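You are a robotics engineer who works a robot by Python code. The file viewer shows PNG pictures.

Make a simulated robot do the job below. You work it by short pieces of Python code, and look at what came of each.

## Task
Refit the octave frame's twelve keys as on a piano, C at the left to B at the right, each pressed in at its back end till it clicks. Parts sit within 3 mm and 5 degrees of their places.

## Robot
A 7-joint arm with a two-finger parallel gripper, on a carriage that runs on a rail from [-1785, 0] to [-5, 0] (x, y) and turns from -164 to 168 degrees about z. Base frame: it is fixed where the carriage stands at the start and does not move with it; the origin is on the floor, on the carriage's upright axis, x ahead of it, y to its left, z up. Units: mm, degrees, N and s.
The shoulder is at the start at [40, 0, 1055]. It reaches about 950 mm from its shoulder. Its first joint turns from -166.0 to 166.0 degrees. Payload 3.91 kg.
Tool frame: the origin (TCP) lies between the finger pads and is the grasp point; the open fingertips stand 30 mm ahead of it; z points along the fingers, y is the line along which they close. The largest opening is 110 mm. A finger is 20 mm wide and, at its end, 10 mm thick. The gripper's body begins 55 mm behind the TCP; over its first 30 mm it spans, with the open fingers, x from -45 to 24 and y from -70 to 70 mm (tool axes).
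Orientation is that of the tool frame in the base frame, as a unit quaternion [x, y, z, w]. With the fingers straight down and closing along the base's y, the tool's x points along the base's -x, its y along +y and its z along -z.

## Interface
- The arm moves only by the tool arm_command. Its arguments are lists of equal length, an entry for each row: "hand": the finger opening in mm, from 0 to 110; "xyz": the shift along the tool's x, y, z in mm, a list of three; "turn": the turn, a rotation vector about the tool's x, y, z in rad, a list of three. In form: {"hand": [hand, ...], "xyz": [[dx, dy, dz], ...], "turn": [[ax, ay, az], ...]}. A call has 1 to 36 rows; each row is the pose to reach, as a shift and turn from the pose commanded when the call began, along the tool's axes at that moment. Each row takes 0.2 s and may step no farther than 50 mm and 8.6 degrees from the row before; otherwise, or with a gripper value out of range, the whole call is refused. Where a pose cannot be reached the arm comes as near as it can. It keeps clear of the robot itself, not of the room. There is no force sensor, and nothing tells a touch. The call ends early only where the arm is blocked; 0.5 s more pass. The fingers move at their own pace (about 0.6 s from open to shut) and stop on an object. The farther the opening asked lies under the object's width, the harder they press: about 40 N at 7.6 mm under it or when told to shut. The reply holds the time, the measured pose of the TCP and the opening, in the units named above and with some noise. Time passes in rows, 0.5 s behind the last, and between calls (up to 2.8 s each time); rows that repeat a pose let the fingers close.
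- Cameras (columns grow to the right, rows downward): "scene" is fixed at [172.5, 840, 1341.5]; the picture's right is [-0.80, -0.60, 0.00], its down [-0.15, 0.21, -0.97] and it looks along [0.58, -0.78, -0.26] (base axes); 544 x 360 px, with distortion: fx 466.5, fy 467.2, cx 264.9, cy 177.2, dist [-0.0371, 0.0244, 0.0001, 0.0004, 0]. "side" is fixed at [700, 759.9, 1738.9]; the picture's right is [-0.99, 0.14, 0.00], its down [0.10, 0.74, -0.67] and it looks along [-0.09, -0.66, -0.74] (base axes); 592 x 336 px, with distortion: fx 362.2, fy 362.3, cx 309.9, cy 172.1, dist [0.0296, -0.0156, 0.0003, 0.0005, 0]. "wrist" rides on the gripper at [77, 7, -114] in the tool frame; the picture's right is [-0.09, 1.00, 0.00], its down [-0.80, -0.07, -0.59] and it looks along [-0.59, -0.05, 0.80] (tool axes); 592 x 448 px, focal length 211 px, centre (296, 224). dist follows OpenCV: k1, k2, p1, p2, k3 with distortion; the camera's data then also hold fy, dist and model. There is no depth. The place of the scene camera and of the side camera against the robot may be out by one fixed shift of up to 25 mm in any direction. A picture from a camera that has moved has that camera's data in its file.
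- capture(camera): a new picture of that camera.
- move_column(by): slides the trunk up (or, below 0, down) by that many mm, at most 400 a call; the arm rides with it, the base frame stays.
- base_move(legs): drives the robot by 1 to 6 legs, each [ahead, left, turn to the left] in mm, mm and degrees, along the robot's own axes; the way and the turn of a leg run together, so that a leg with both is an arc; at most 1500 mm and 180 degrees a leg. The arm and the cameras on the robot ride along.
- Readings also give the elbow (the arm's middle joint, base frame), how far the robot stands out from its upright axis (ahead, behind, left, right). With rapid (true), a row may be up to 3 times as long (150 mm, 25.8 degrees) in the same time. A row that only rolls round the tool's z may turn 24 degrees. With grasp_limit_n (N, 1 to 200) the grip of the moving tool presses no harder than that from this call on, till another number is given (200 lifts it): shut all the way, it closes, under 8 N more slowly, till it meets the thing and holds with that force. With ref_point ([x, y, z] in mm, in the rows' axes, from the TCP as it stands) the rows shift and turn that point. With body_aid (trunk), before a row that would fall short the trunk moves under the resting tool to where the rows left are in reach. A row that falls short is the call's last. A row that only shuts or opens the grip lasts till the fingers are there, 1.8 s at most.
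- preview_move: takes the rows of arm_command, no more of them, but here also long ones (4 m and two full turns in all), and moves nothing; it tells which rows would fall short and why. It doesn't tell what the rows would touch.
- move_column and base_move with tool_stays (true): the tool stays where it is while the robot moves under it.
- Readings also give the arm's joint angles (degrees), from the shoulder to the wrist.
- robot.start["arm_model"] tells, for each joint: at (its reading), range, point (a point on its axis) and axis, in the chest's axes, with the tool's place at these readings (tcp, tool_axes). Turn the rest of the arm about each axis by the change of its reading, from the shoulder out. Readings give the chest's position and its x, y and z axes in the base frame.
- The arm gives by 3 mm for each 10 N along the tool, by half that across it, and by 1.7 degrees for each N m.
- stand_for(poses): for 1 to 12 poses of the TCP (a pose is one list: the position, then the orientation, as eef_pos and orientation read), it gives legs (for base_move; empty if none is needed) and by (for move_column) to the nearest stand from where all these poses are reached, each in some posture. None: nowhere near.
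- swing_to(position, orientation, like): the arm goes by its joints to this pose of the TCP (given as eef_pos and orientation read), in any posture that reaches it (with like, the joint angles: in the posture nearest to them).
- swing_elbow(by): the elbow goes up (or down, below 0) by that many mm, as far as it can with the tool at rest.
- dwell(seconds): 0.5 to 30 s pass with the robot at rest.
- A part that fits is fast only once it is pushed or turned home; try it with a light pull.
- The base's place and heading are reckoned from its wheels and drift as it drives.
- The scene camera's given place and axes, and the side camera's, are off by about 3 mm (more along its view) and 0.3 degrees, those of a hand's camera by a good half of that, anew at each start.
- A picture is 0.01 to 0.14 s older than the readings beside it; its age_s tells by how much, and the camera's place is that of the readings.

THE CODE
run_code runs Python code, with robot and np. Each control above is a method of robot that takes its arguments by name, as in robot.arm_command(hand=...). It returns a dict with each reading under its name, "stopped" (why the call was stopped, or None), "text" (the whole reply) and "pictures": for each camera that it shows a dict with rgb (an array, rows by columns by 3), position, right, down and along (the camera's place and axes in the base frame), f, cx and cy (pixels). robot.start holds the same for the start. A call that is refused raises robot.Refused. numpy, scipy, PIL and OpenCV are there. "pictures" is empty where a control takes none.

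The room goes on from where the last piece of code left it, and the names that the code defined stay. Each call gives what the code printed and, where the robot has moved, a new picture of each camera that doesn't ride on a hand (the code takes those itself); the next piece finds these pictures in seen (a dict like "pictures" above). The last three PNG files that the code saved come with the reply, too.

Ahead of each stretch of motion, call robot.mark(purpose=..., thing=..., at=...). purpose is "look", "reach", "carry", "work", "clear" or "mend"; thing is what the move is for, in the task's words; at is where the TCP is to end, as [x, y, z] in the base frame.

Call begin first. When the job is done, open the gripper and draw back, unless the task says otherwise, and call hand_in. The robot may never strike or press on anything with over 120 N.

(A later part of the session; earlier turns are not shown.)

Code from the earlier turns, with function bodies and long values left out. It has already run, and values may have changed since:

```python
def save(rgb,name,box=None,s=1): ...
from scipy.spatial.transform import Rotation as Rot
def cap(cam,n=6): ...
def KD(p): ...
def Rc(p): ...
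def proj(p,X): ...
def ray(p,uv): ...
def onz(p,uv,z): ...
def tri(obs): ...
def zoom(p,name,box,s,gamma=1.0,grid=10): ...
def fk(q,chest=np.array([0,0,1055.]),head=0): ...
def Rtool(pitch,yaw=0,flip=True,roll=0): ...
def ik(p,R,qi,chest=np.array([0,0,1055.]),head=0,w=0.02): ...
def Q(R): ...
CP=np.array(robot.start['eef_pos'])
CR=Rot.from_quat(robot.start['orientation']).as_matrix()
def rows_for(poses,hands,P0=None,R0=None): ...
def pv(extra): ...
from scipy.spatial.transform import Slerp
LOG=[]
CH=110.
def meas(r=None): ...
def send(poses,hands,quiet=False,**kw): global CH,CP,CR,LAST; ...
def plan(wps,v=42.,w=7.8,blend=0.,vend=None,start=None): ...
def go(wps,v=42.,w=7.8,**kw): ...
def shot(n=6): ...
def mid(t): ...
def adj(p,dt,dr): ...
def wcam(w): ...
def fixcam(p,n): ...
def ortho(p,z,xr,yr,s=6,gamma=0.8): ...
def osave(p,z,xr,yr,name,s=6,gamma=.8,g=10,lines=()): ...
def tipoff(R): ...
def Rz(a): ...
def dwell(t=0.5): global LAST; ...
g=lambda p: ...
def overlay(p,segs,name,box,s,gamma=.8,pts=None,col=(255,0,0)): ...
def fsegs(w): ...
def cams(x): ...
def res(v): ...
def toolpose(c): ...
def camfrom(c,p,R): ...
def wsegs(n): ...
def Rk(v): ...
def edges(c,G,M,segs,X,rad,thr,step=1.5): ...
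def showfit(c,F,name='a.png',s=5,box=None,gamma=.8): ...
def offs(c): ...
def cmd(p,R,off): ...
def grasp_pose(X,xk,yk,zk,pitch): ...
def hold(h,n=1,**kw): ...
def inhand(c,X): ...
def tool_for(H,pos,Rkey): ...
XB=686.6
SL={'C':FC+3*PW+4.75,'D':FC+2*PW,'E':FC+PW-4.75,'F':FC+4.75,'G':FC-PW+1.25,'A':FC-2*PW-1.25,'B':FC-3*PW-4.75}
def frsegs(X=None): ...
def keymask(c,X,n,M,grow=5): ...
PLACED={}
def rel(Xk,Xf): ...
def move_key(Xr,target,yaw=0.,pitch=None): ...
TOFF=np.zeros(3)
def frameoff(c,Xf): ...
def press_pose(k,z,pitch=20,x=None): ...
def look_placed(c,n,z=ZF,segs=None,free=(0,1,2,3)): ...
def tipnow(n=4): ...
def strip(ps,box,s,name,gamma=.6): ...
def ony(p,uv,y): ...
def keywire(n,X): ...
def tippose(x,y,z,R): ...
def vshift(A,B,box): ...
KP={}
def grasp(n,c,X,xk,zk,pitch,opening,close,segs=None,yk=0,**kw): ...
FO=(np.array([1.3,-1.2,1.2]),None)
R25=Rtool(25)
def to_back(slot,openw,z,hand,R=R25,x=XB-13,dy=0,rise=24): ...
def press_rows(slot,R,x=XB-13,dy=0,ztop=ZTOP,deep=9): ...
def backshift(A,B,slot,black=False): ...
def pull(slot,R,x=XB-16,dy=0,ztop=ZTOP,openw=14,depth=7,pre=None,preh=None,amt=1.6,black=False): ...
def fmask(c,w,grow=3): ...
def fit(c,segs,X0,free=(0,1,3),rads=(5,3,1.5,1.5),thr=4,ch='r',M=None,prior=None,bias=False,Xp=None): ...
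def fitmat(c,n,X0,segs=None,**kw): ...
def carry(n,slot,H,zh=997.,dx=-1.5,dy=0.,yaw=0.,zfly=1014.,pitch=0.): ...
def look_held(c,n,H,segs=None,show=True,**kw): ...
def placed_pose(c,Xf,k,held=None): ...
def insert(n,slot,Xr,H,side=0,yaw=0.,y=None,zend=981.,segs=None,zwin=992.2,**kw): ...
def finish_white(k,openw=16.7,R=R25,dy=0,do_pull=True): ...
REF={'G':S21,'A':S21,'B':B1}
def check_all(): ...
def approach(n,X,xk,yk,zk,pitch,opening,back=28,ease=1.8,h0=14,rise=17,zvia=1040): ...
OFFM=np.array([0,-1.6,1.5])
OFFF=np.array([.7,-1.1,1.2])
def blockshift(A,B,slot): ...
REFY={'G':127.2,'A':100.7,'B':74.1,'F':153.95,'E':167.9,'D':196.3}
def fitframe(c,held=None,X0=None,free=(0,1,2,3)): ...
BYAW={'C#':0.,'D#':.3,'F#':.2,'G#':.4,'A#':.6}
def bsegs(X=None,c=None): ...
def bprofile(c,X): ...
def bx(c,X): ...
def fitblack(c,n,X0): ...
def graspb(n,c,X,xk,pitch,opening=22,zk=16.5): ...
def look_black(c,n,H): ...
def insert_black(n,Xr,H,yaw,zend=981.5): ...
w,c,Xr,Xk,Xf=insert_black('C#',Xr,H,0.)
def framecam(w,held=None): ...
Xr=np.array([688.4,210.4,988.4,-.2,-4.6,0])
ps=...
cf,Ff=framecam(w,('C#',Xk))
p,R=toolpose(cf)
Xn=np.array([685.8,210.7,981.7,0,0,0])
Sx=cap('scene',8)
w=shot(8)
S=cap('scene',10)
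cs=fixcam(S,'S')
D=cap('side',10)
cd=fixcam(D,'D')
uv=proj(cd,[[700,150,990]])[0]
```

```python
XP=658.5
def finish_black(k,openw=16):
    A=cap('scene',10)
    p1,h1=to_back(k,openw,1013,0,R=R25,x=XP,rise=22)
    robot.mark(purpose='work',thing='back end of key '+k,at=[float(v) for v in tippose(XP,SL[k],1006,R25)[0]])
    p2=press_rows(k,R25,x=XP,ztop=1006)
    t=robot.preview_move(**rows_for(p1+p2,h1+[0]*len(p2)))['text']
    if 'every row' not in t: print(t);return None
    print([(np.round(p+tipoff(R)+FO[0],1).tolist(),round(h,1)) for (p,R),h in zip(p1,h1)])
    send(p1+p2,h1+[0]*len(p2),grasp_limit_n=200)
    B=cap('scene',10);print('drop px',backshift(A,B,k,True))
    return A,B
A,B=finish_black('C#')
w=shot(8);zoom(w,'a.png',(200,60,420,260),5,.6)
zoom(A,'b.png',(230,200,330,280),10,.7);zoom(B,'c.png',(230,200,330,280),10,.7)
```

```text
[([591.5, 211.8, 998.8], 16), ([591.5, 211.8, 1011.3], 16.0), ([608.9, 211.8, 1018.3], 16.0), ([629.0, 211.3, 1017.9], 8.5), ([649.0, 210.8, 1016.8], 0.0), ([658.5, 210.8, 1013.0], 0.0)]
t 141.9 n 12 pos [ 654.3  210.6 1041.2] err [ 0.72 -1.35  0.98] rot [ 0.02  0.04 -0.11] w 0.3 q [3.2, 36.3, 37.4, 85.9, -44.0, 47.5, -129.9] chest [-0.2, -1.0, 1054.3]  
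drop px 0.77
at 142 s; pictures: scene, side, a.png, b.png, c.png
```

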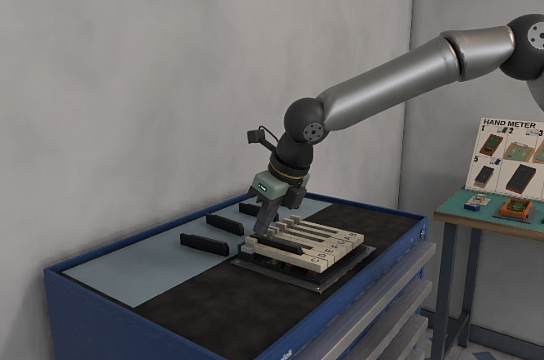

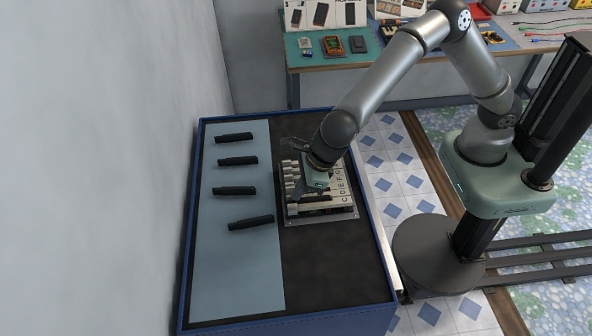

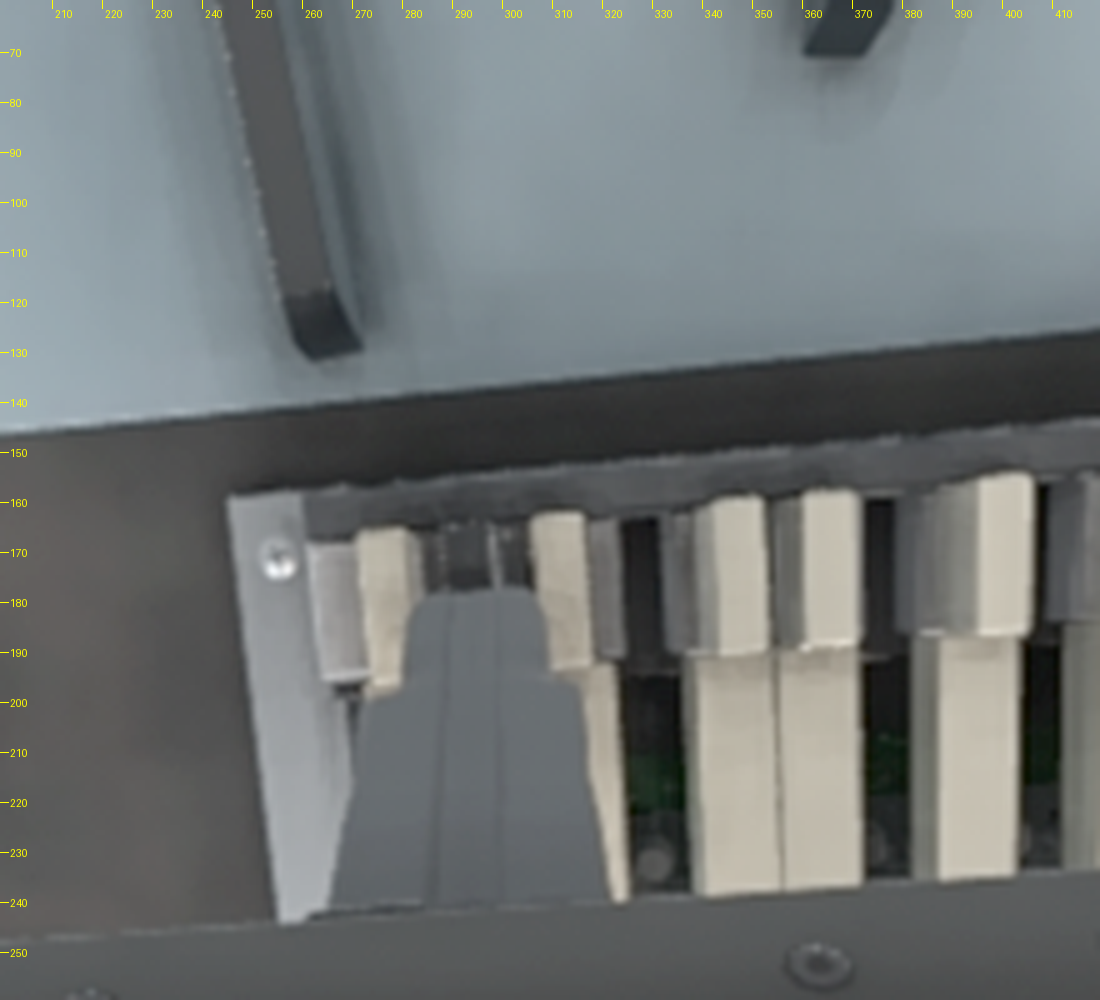

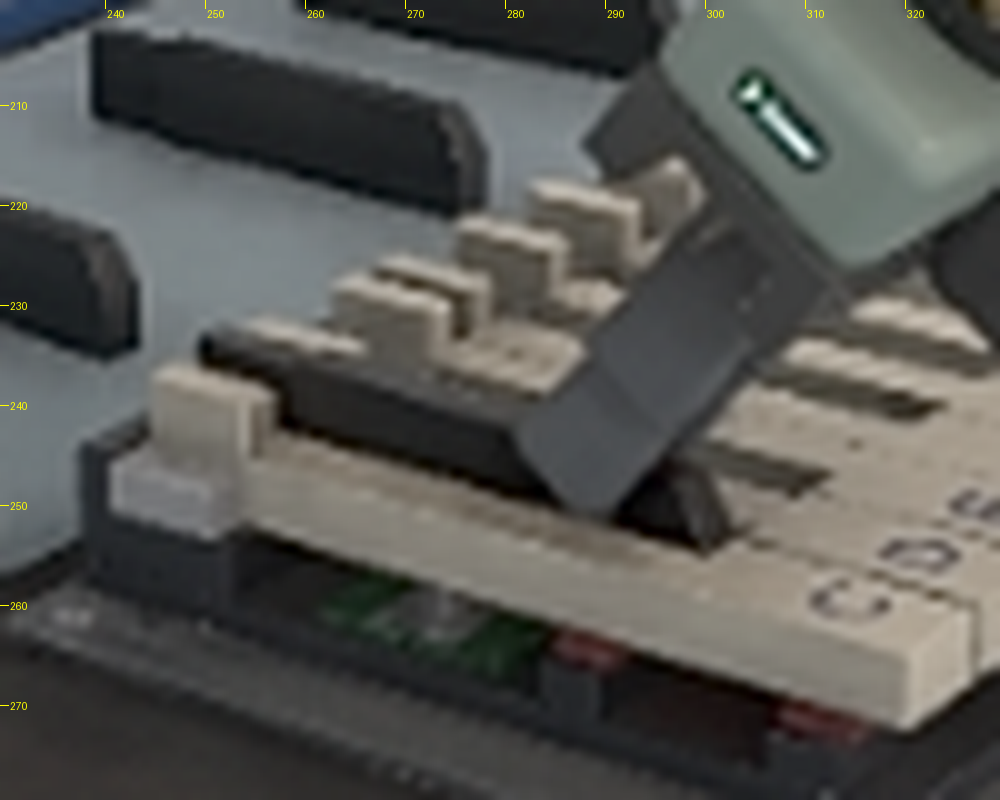

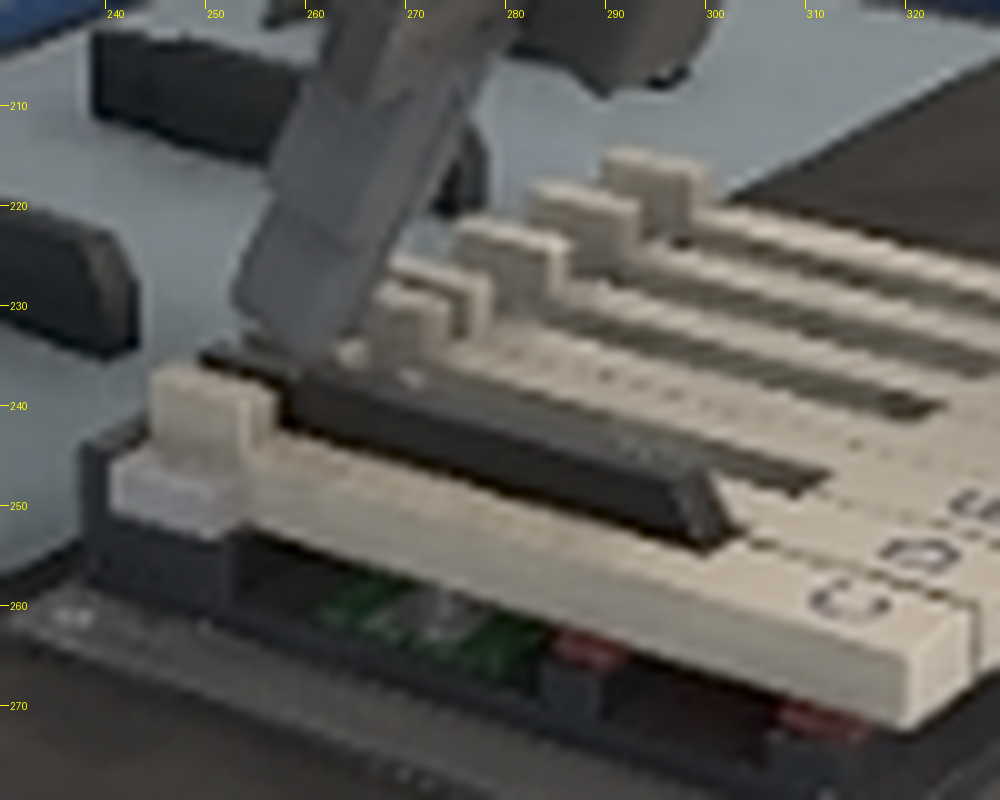

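```python
REF['C#']=B
def pull_black(k):
    return pull(k,R25,x=642,ztop=1006,depth=7.5,openw=16,black=True,pre=[tippose(646,SL[k],1010,R25)],preh=[16])
PA,PB=pull_black('C#')
w=shot(8);zoom(w,'a.png',(200,60,420,260),5,.6)
zoom(PA,'b.png',(230,200,330,280),10,.7);zoom(PB,'c.png',(230,200,330,280),10,.7)
def bshift(A,B,slot,xs=(672,684),z=1004.7):
    cs=fixcam(A,'S');y=SL[slot]
    uv=proj(cs,[(x,y+d,z) for x in xs for d in(-4,4)]);lo=np.floor(uv.min(0)-[0,1.5]).astype(int);hi=np.ceil(uv.max(0)+[0,1.5]).astype(int)
    return round(float(vshift(A,B,(lo[0],lo[1],hi[0],hi[1]))),2)
print(bshift(PA,PB,'C#'),bshift(PA,PB,'C#',(585,610),1006))
```

```text
t 143.6 n 4 pos [ 637.8  211.4 1030.9] err [ 0.72 -0.55  2.18] rot [ 0.25 -0.18 -0.06] w 10.4 q [3.1, 34.7, 36.8, 90.3, -44.8, 44.9, -127.3] chest [-0.3, -0.9, 1054.5]  
PULL C# hand rose 0.0 of 1.6 key shift px 0.0 w 10.6
-0.0 -0.0
at 144 s; pictures: scene, side, a.png, b.png, c.png
```

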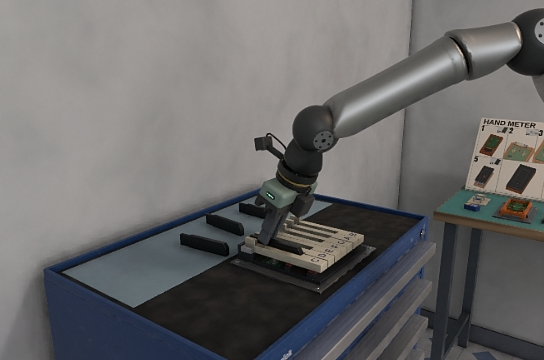

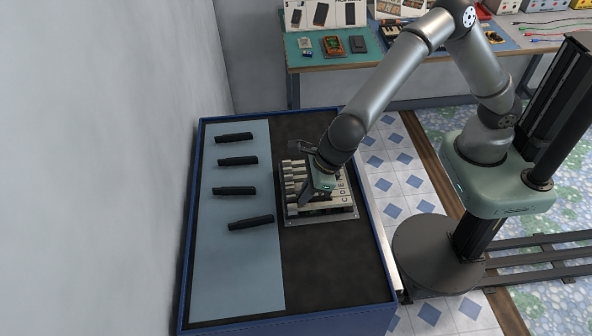

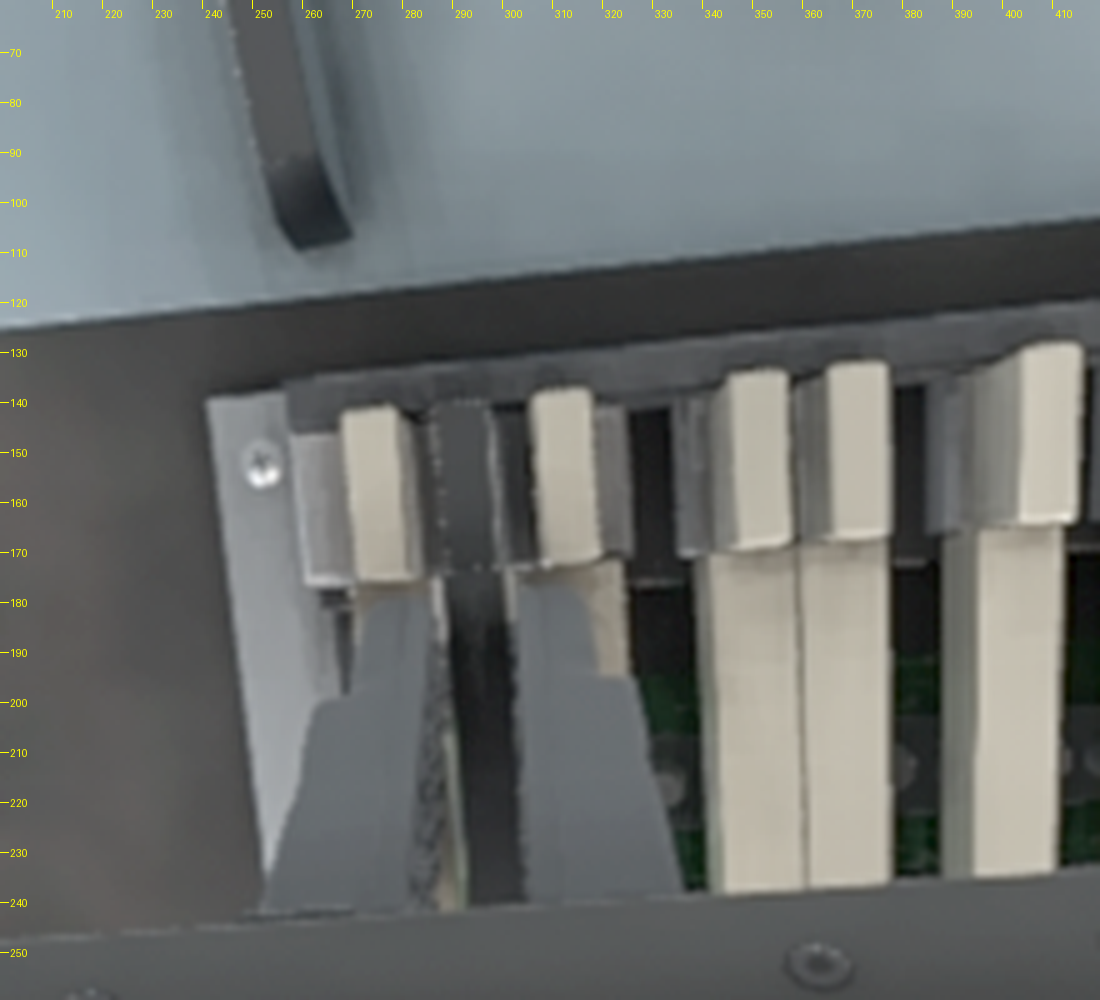

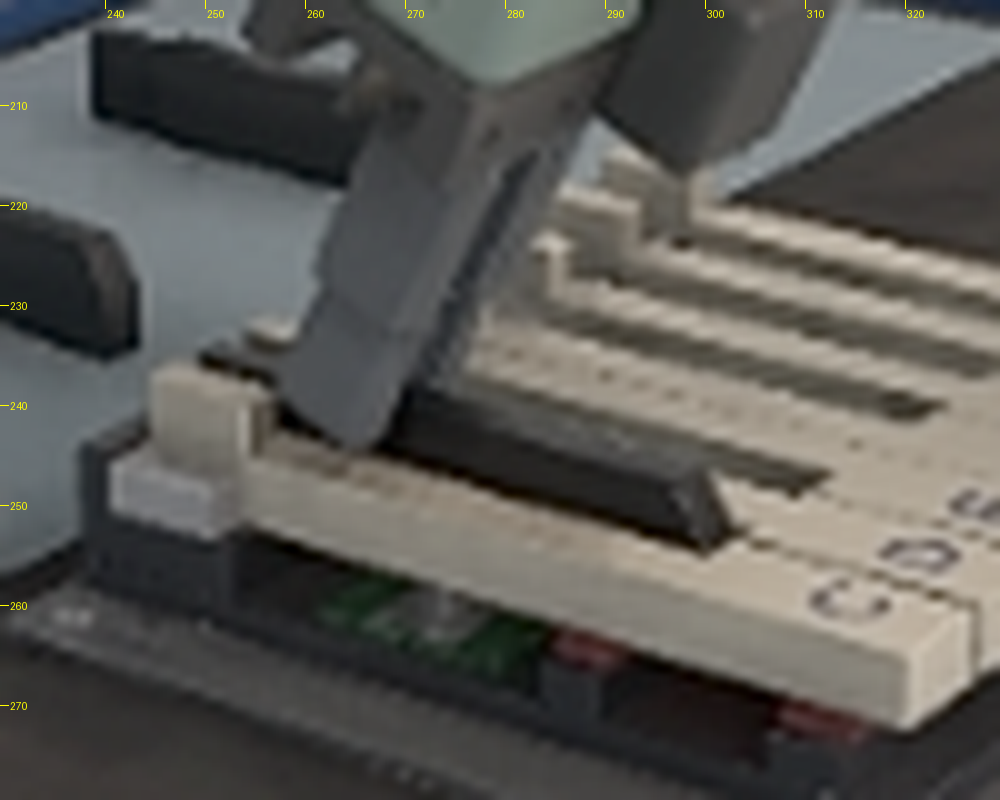

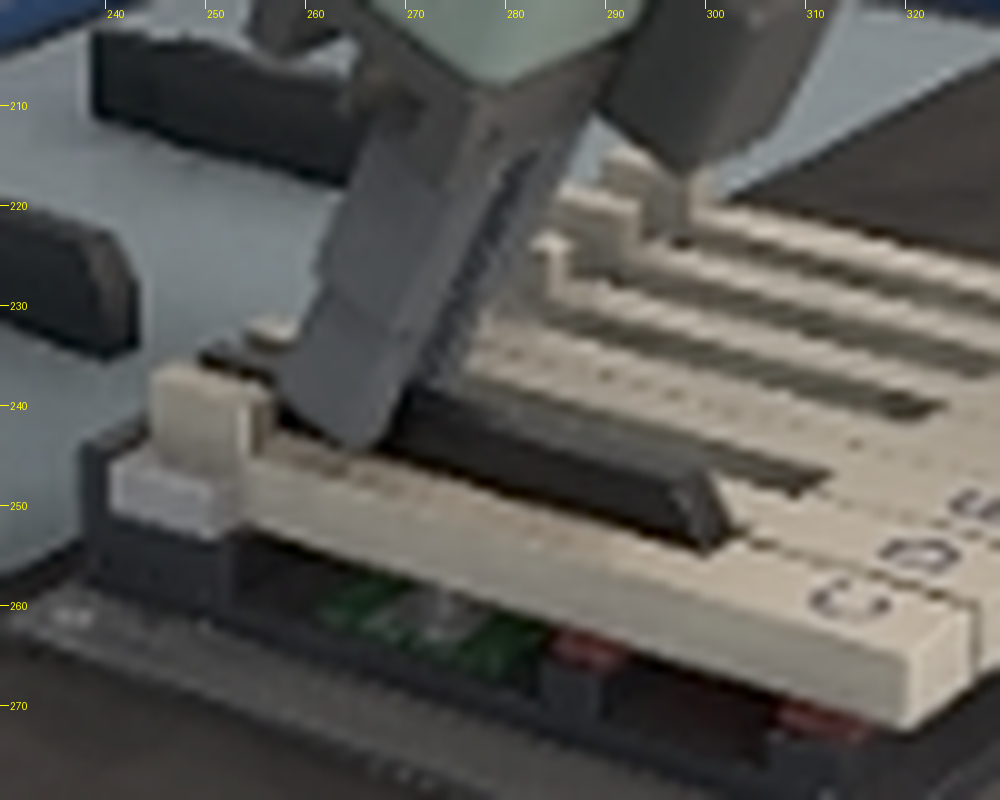

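```python
prev=None
for cp,cr,r in LOG[-45:]:
    p,R=meas(r)
    print(r['time_s'],np.round(cp,1),'err',np.round(p-cp,2),'w',r['width'],'d',None if prev is None else np.round(cp-prev,1));prev=cp
```

```text
54.1 [ 665.7  128.4 1029.5] err [ 0.12 -1.   -0.72] w 7.0 d None
57.0 [ 773.3  285.5 1018.2] err [-1.1  -0.1   2.09] w 25.3 d [107.6 157.1 -11.3]
58.5 [787.5 284.4 993.1] err [-0.22 -1.97  1.72] w 12.2 d [ 14.2  -1.1 -25.1]
61.4 [ 577.3   73.1 1030.8] err [0.26 0.11 1.72] w 12.2 d [-210.2 -211.3   37.7]
62.8 [ 579.    74.2 1014.2] err [-1.05 -0.47  1.54] w 12.2 d [  1.7   1.1 -16.6]
65.9 [ 668.1   74.9 1038.8] err [ 1.46 -0.8   1.35] w 0.0 d [89.1  0.7 24.7]
67.7 [ 665.1   74.9 1027.8] err [ 0.76 -0.7   1.55] w 7.1 d [ -3.   0. -11.]
68.0 [ 665.1   74.9 1029.4] err [ 0.76 -0.7  -0.05] w 6.7 d [0.  0.  1.6]
71.4 [ 785.8 -110.3 1019.1] err [-1.39 -2.19  1.21] w 25.4 d [ 120.7 -185.2  -10.4]
73.0 [ 798.6 -110.2  993.5] err [-0.51 -1.6   2.23] w 12.5 d [ 12.8   0.1 -25.6]
76.3 [ 578.6  157.6 1031.2] err [ 0.7  -0.07  2.43] w 12.5 d [-220.   267.8   37.7]
77.5 [ 580.   155.3 1015. ] err [-0.87  0.05  2.64] w 12.5 d [  1.4  -2.3 -16.2]
80.7 [ 668.7  155.1 1038.9] err [ 1.32 -0.6   2.38] w 0.0 d [88.7 -0.2 24. ]
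82.6 [ 665.7  155.1 1027.9] err [ 1.12 -0.1   1.48] w 7.3 d [ -3.   0. -11.]
82.9 [ 665.7  155.1 1029.5] err [ 1.12 -0.1  -0.12] w 6.6 d [0.  0.  1.6]
85.8 [ 732.4  333.5 1019.6] err [-1.32 -1.33  1.99] w 26.0 d [ 66.7 178.4  -9.9]
87.3 [742.3 332.9 996.9] err [-0.2  -0.4   0.94] w 11.7 d [  9.9  -0.6 -22.7]
89.8 [ 580.3  171.1 1034.3] err [ 1.03 -0.58  1.03] w 11.7 d [-162.  -161.8   37.4]
91.1 [ 582.4  170.1 1026.4] err [ 0.85 -1.43  2.16] w 11.7 d [ 2.1 -1.  -7.8]
92.2 [ 584.4  170.1 1040.4] err [0.55 0.47 1.46] w 16.9 d [ 2.  0. 14.]
94.2 [ 784.2  180.2 1018.6] err [ 0.4  -1.45  1.31] w 28.6 d [199.8  10.  -21.9]
95.8 [795.9 179.3 993.4] err [ 0.87 -2.17  1.41] w 14.5 d [ 11.7  -0.9 -25.2]
98.3 [ 578.   200.5 1030.9] err [ 0.9  -0.62  2.69] w 14.5 d [-217.9   21.3   37.5]
99.6 [ 578.3  198.  1014.2] err [ 0.37 -1.99  3.03] w 14.5 d [  0.3  -2.5 -16.7]
104.7 [ 668.7  197.5 1038.9] err [-0.08 -1.9   2.68] w 0.0 d [90.4 -0.5 24.7]
107.0 [ 665.7  197.5 1027.9] err [ 1.22 -0.9   2.18] w 7.0 d [ -3.   0. -11.]
107.9 [ 665.7  197.5 1029.5] err [ 1.12 -1.    0.58] w 7.6 d [0.  0.  1.6]
111.8 [ 673.   174.2 1039.5] err [ 0.7 -0.9  1.2] w 31.8 d [  7.3 -23.3  10. ]
113.5 [ 673.4  174.5 1027. ] err [ 0.7 -2.5  0.9] w 23.6 d [  0.4   0.3 -12.5]
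114.1 [ 673.4  174.5 1028.6] err [ 0.8 -2.5 -0.7] w 23.9 d [0.  0.  1.6]
118.4 [ 776.6  -25.4 1018.5] err [ 0.6  -2.14  1.42] w 26.7 d [ 103.2 -199.9  -10.1]
120.0 [787.3 -25.6 993.5] err [ 1.16 -0.52  0.98] w 12.0 d [ 10.7  -0.2 -25. ]
123.0 [ 577.3  227.4 1031. ] err [-0.28 -2.09  2.48] w 12.0 d [-210.1  253.    37.5]
124.6 [ 578.3  226.3 1014.4] err [-1.1  -0.37  3.71] w 12.0 d [  1.   -1.1 -16.6]
127.4 [ 668.7  225.5 1038.9] err [ 0.12 -1.    0.98] w 0.0 d [90.4 -0.8 24.5]
129.3 [ 665.7  225.5 1027.9] err [0.52 0.5  1.28] w 7.0 d [ -3.   0. -11.]
129.6 [ 665.7  225.5 1029.5] err [ 0.52  0.4  -0.32] w 6.4 d [0.  0.  1.6]
132.5 [ 776.   376.2 1022.8] err [ 1.84 -1.46  2.49] w 23.2 d [110.3 150.7  -6.7]
134.0 [ 791.4  376.2 1003.8] err [ 1.65 -1.79  3.31] w 9.8 d [ 15.4   0.  -19. ]
136.6 [ 579.7  212.2 1042.3] err [-0.06 -2.41  1.11] w 9.4 d [-211.7 -164.    38.5]
137.6 [ 579.8  213.2 1025.6] err [-1.21  0.16  4.77] w 9.5 d [  0.1   1.  -16.7]
138.8 [ 579.9  213.2 1027.5] err [ 1.37 -0.36  1.28] w 9.4 d [ 0.1 -0.1  1.9]
141.9 [ 653.6  212.  1040.2] err [ 0.72 -1.35  0.98] w 0.3 d [73.7 -1.2 12.7]
143.6 [ 637.1  212.  1028.7] err [ 0.72 -0.55  2.18] w 10.4 d [-16.5   0.  -11.5]
144.2 [ 637.1  212.  1030.3] err [ 0.72 -0.65  0.58] w 10.6 d [0.  0.  1.6]
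at 144 s; pictures: none, as the robot has not moved
```

```python
PLACED['C#']=np.array([685.6,210.6,981,0,0,0])
X0=KP['K2'].copy();X0[3]=6.5
w=approach('black key for D#',X0,-60,0,16.5,25,23,h0=16,rise=19)
c=wcam(w);X0c=X0.copy();X0c[:3]+=offs(c)[0]-OFFM
X,F=fitblack(c,'K2',X0c)
showfit(c,F,'a.png',box=(200,40,400,260),gamma=.6)
print(offs(c)[0]);check_all()
```

```text
t 146.7 n 9 pos [ 760.   239.7 1033.7] err [-0.04 -0.96  2.41] rot [-0.17 -0.1  -0.43] w 22.7 q [-3.8, 54.8, 38.1, 53.6, -44.4, 58.2, -147.1] chest [-0.5, -1.1, 1054.5]  
  back edge -0.3 43.7 glint -0.1 3.6
K2 [834.27 248.25 960.74   6.53   0.     0.  ] -0.31 {0: (0.14, 52), 1: (-0.17, 12), 2: (0.11, 52), 3: (-0.38, 12)}
[-0.53 -1.24  2.44]
vs pressed {'G': -0.08, 'A': 0.0, 'B': -0.02, 'F': 0.05, 'D': -6.38, 'E': -0.02, 'C': 0.35, 'C#': -0.05}
at 147 s; pictures: scene, side, a.png
```

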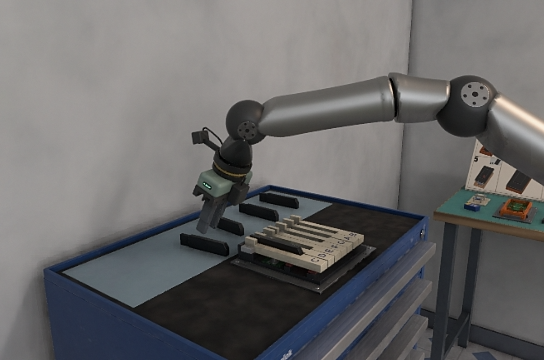

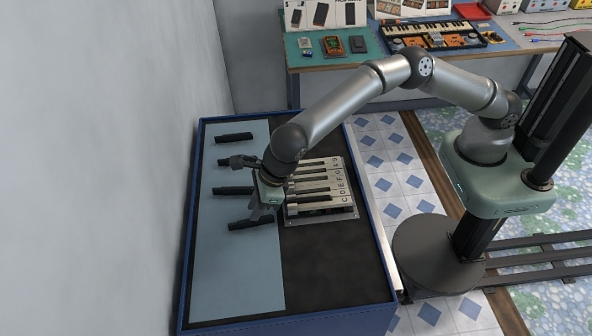

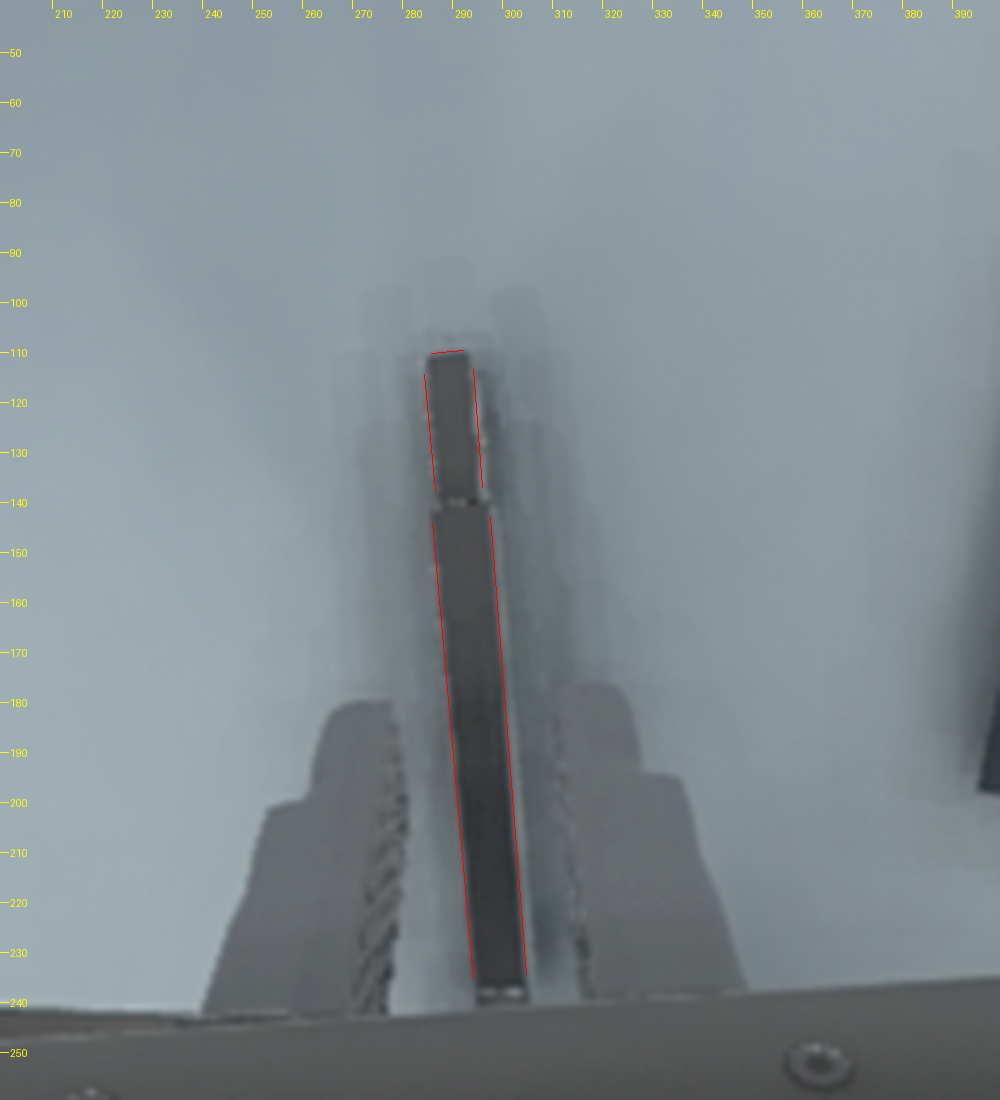

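```python
w2,c2,X2,F2,H=graspb('D#',c,X,-60,25,opening=23)
showfit(c2,F2,'a.png',box=(200,40,400,260),gamma=.6);print(H[0])
```

```text
lateral fix [0.06 0.2  0.04]
t 148.3 n 5 pos [ 772.4  240.5 1008. ] err [ 0.8  -1.76  1.78] rot [-0.08 -0.36 -0.16] w 9.6 q [-4.5, 57.9, 37.5, 51.3, -45.0, 56.9, -148.1] chest [-0.3, -1.0, 1054.5]  
  back edge 0.0 49.0 glint -0.2 10.7
D# [836.01 246.71 960.1    6.42   0.     0.  ] -0.2 {0: (0.09, 18), 1: (-0.1, 12), 2: (0.21, 10), 3: (-0.15, 12)}
tip in key frame [-59.73   0.13  16.52] yaw in hand 0.3406983775298974
[36.98  0.46 70.41]
at 148 s; pictures: scene, side, a.png
```

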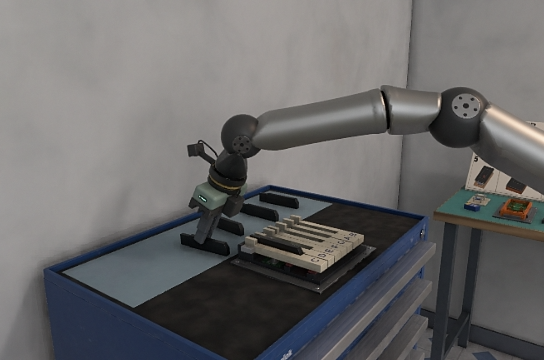

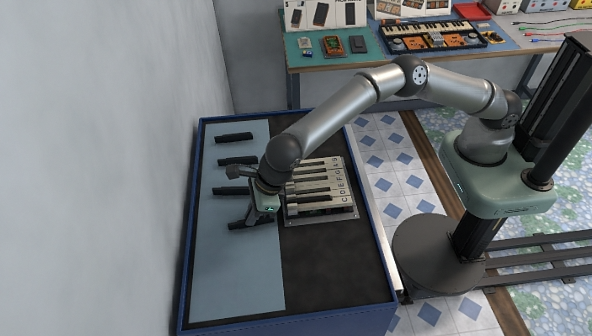

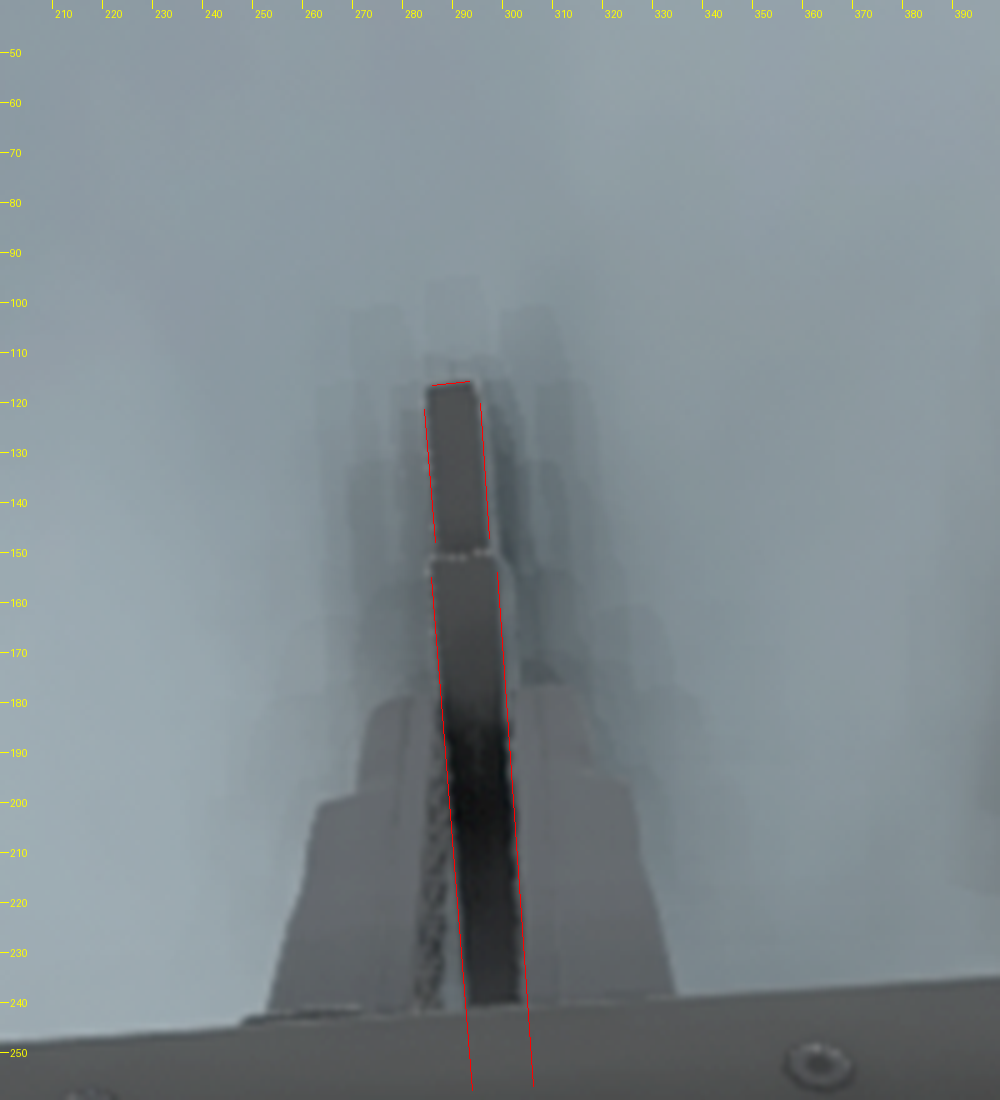

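```python
def carryb(n,H,zh=998.,dx=-2.,dy=0.,yaw=0.,zfly=1015.,r2=28):
    Pt,Rt=tool_for(H,[XB+dx,SL[n]+dy,zh],Rk([yaw,0,0]));Pt=Pt-OFFF
    robot.mark(purpose='carry',thing='key '+n,at=[float(v) for v in Pt-[0,0,zh-981]])
    zf=Pt[2]+zfly-zh;d=Pt-CP;d[2]=0;L=np.linalg.norm(d);u=d/L
    a=CP+[0,0,18];b=CP+u*10;b[2]=CP[2]+40;b2=CP+u*r2;b2[2]=zf;e=Pt-u*26;e[2]=zf;f=Pt-u*3;f[2]=Pt[2]+.65*(zf-Pt[2])
    sl=Slerp([0,1],Rot.from_matrix([CR,Rt]))
    p1,h1=plan([(a,CR,CH),(b,CR,CH),(b2,sl(.2).as_matrix(),CH),(e,Rt,CH)],v=34)
    p1=p1[:-1]+[(e,Rt),(f,Rt),(Pt,Rt)];h1=[CH]*len(p1)
    t=robot.preview_move(**rows_for(p1,h1))['text']
    if 'every row' not in t: print(t);return None
    send(p1,h1);return shot(8)
w3=carryb('D#',H,yaw=BYAW['D#'])
c3=wcam(w3);Xr,Xk,Xf=look_black(c3,'D#',H)
zoom(w3,'b.png',(220,80,380,250),6,.6)
```

```text
t 150.5 n 9 pos [ 620.9  180.3 1045.6] err [ 0.48 -2.03  0.88] rot [-0.06 -0.05  0.03] w 9.5 q [9.1, 30.2, 39.7, 95.5, -43.1, 43.4, -130.2] chest [-0.4, -0.2, 1054.2]  
frame [0.3  0.46 0.23 0.06 0.   0.  ] off [ 0.24 -2.51  1.  ] [ 0.01 -0.23 -0.09] 
 rel [684.33 179.89 998.05   0.21  -0.23   0.01] slot 181.4
at 151 s; pictures: scene, side, a.png, b.png
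```

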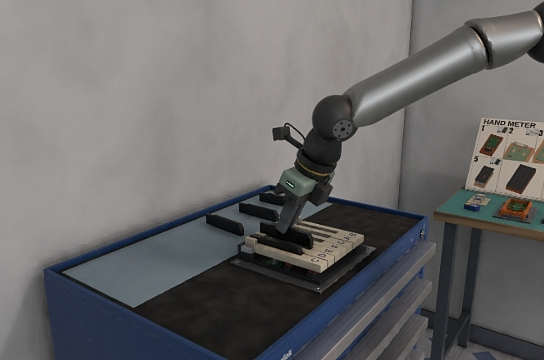

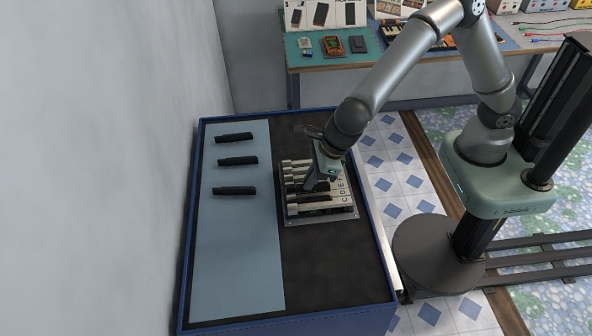

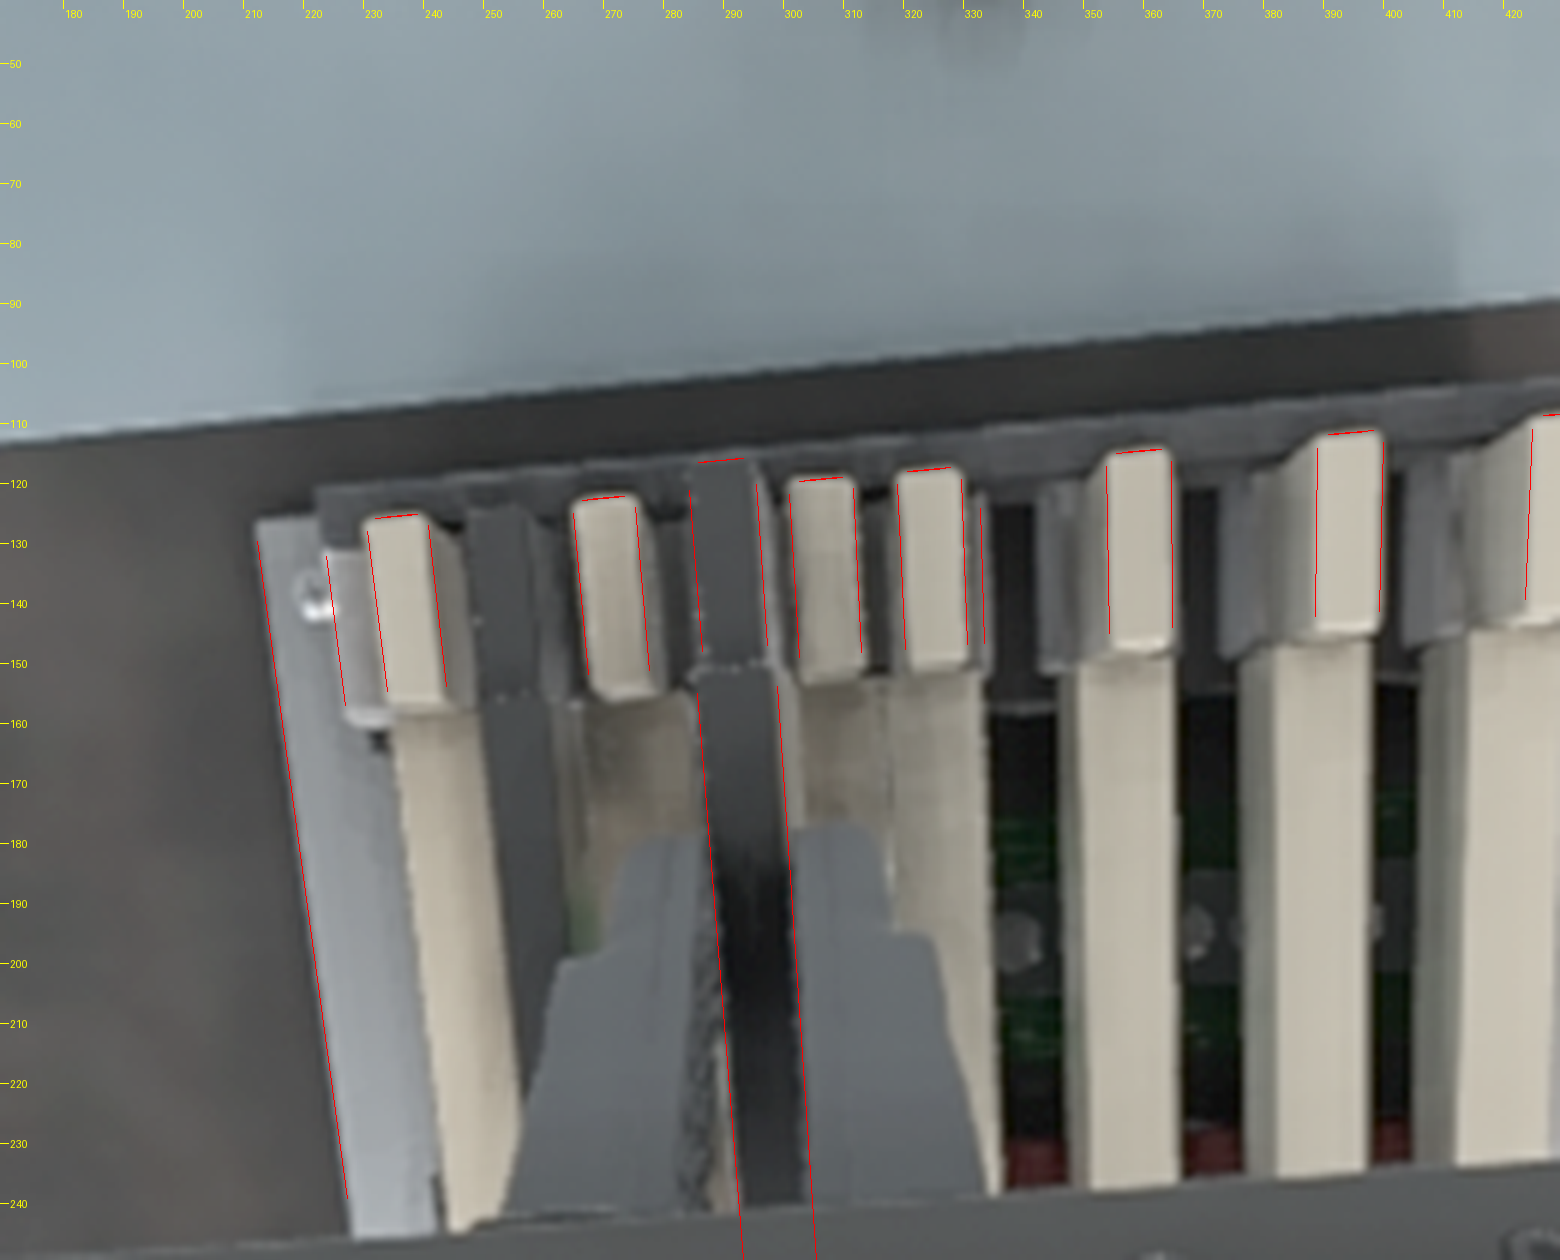

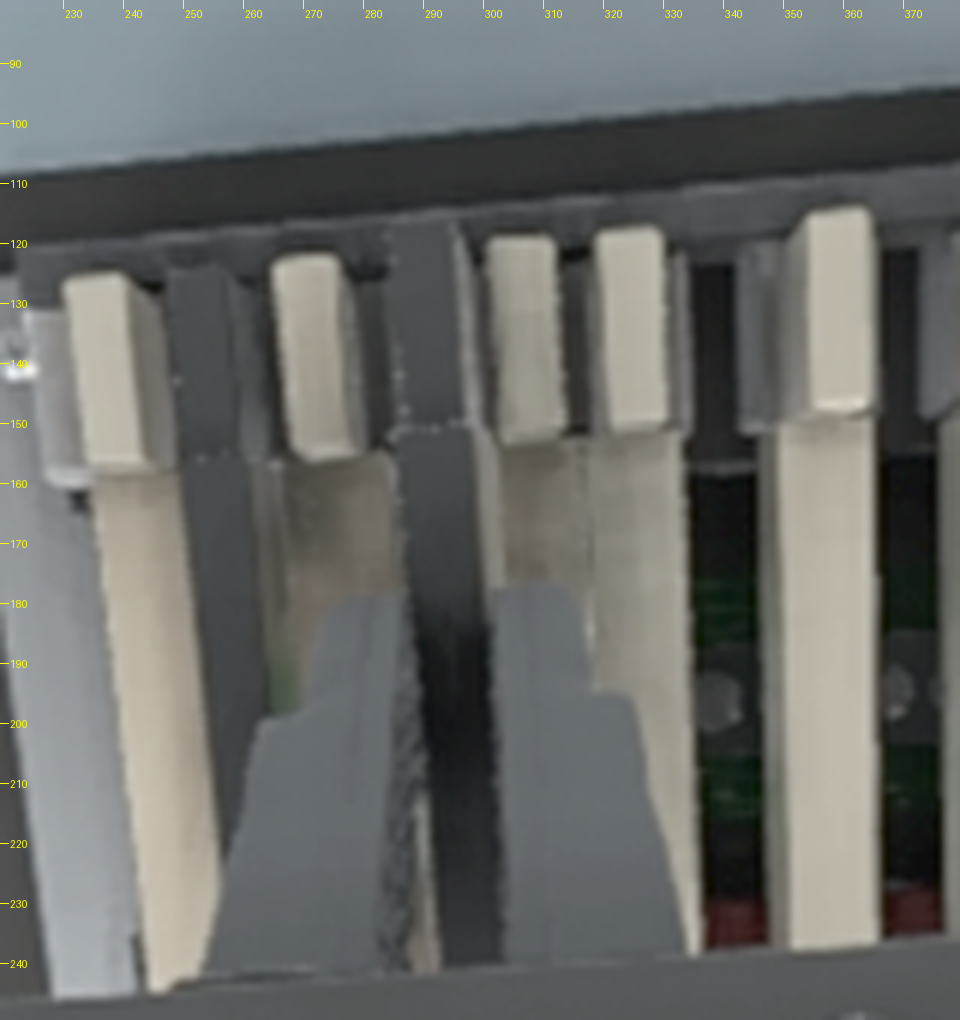

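```python
def insert_black(n,Xr,H,yaw,zend=981.8,dy=0):
    y=SL[n]+dy
    ps=[move_key(Xr,[684.5,y,996.6],yaw,0),move_key(Xr,[684.5,y,992.5],yaw,0),move_key(Xr,[684.6,y,987],yaw,0),move_key(Xr,[685.3,y,zend],yaw,0)]
    send(ps,[CH]*4);w=shot(6);c=wcam(w);return (w,c)+look_black(c,n,H)
w4,c4,Xr4,Xk4,Xf4=insert_black('D#',Xr,H,BYAW['D#'])
S=cap('scene',8);zoom(S,'b.png',(230,200,330,280),10,.7)
```

```text
t 151.8 n 4 pos [ 620.9  183.6 1030.2] err [-0.67 -0.14  1.48] rot [ 0.03 -0.64  0.08] w 9.5 q [8.0, 31.1, 38.4, 96.4, -44.8, 41.6, -128.3] chest [-0.5, -0.1, 1054.2]  
frame [-0.3  -0.26 -0.1   0.25  0.    0.  ] off [-0.05 -1.62  1.65] [-0.07 -0.57 -0.27] 
 rel [685.29 182.03 982.83   0.12  -0.34  -0.07] slot 181.4
at 152 s; pictures: scene, side, a.png, b.png
```

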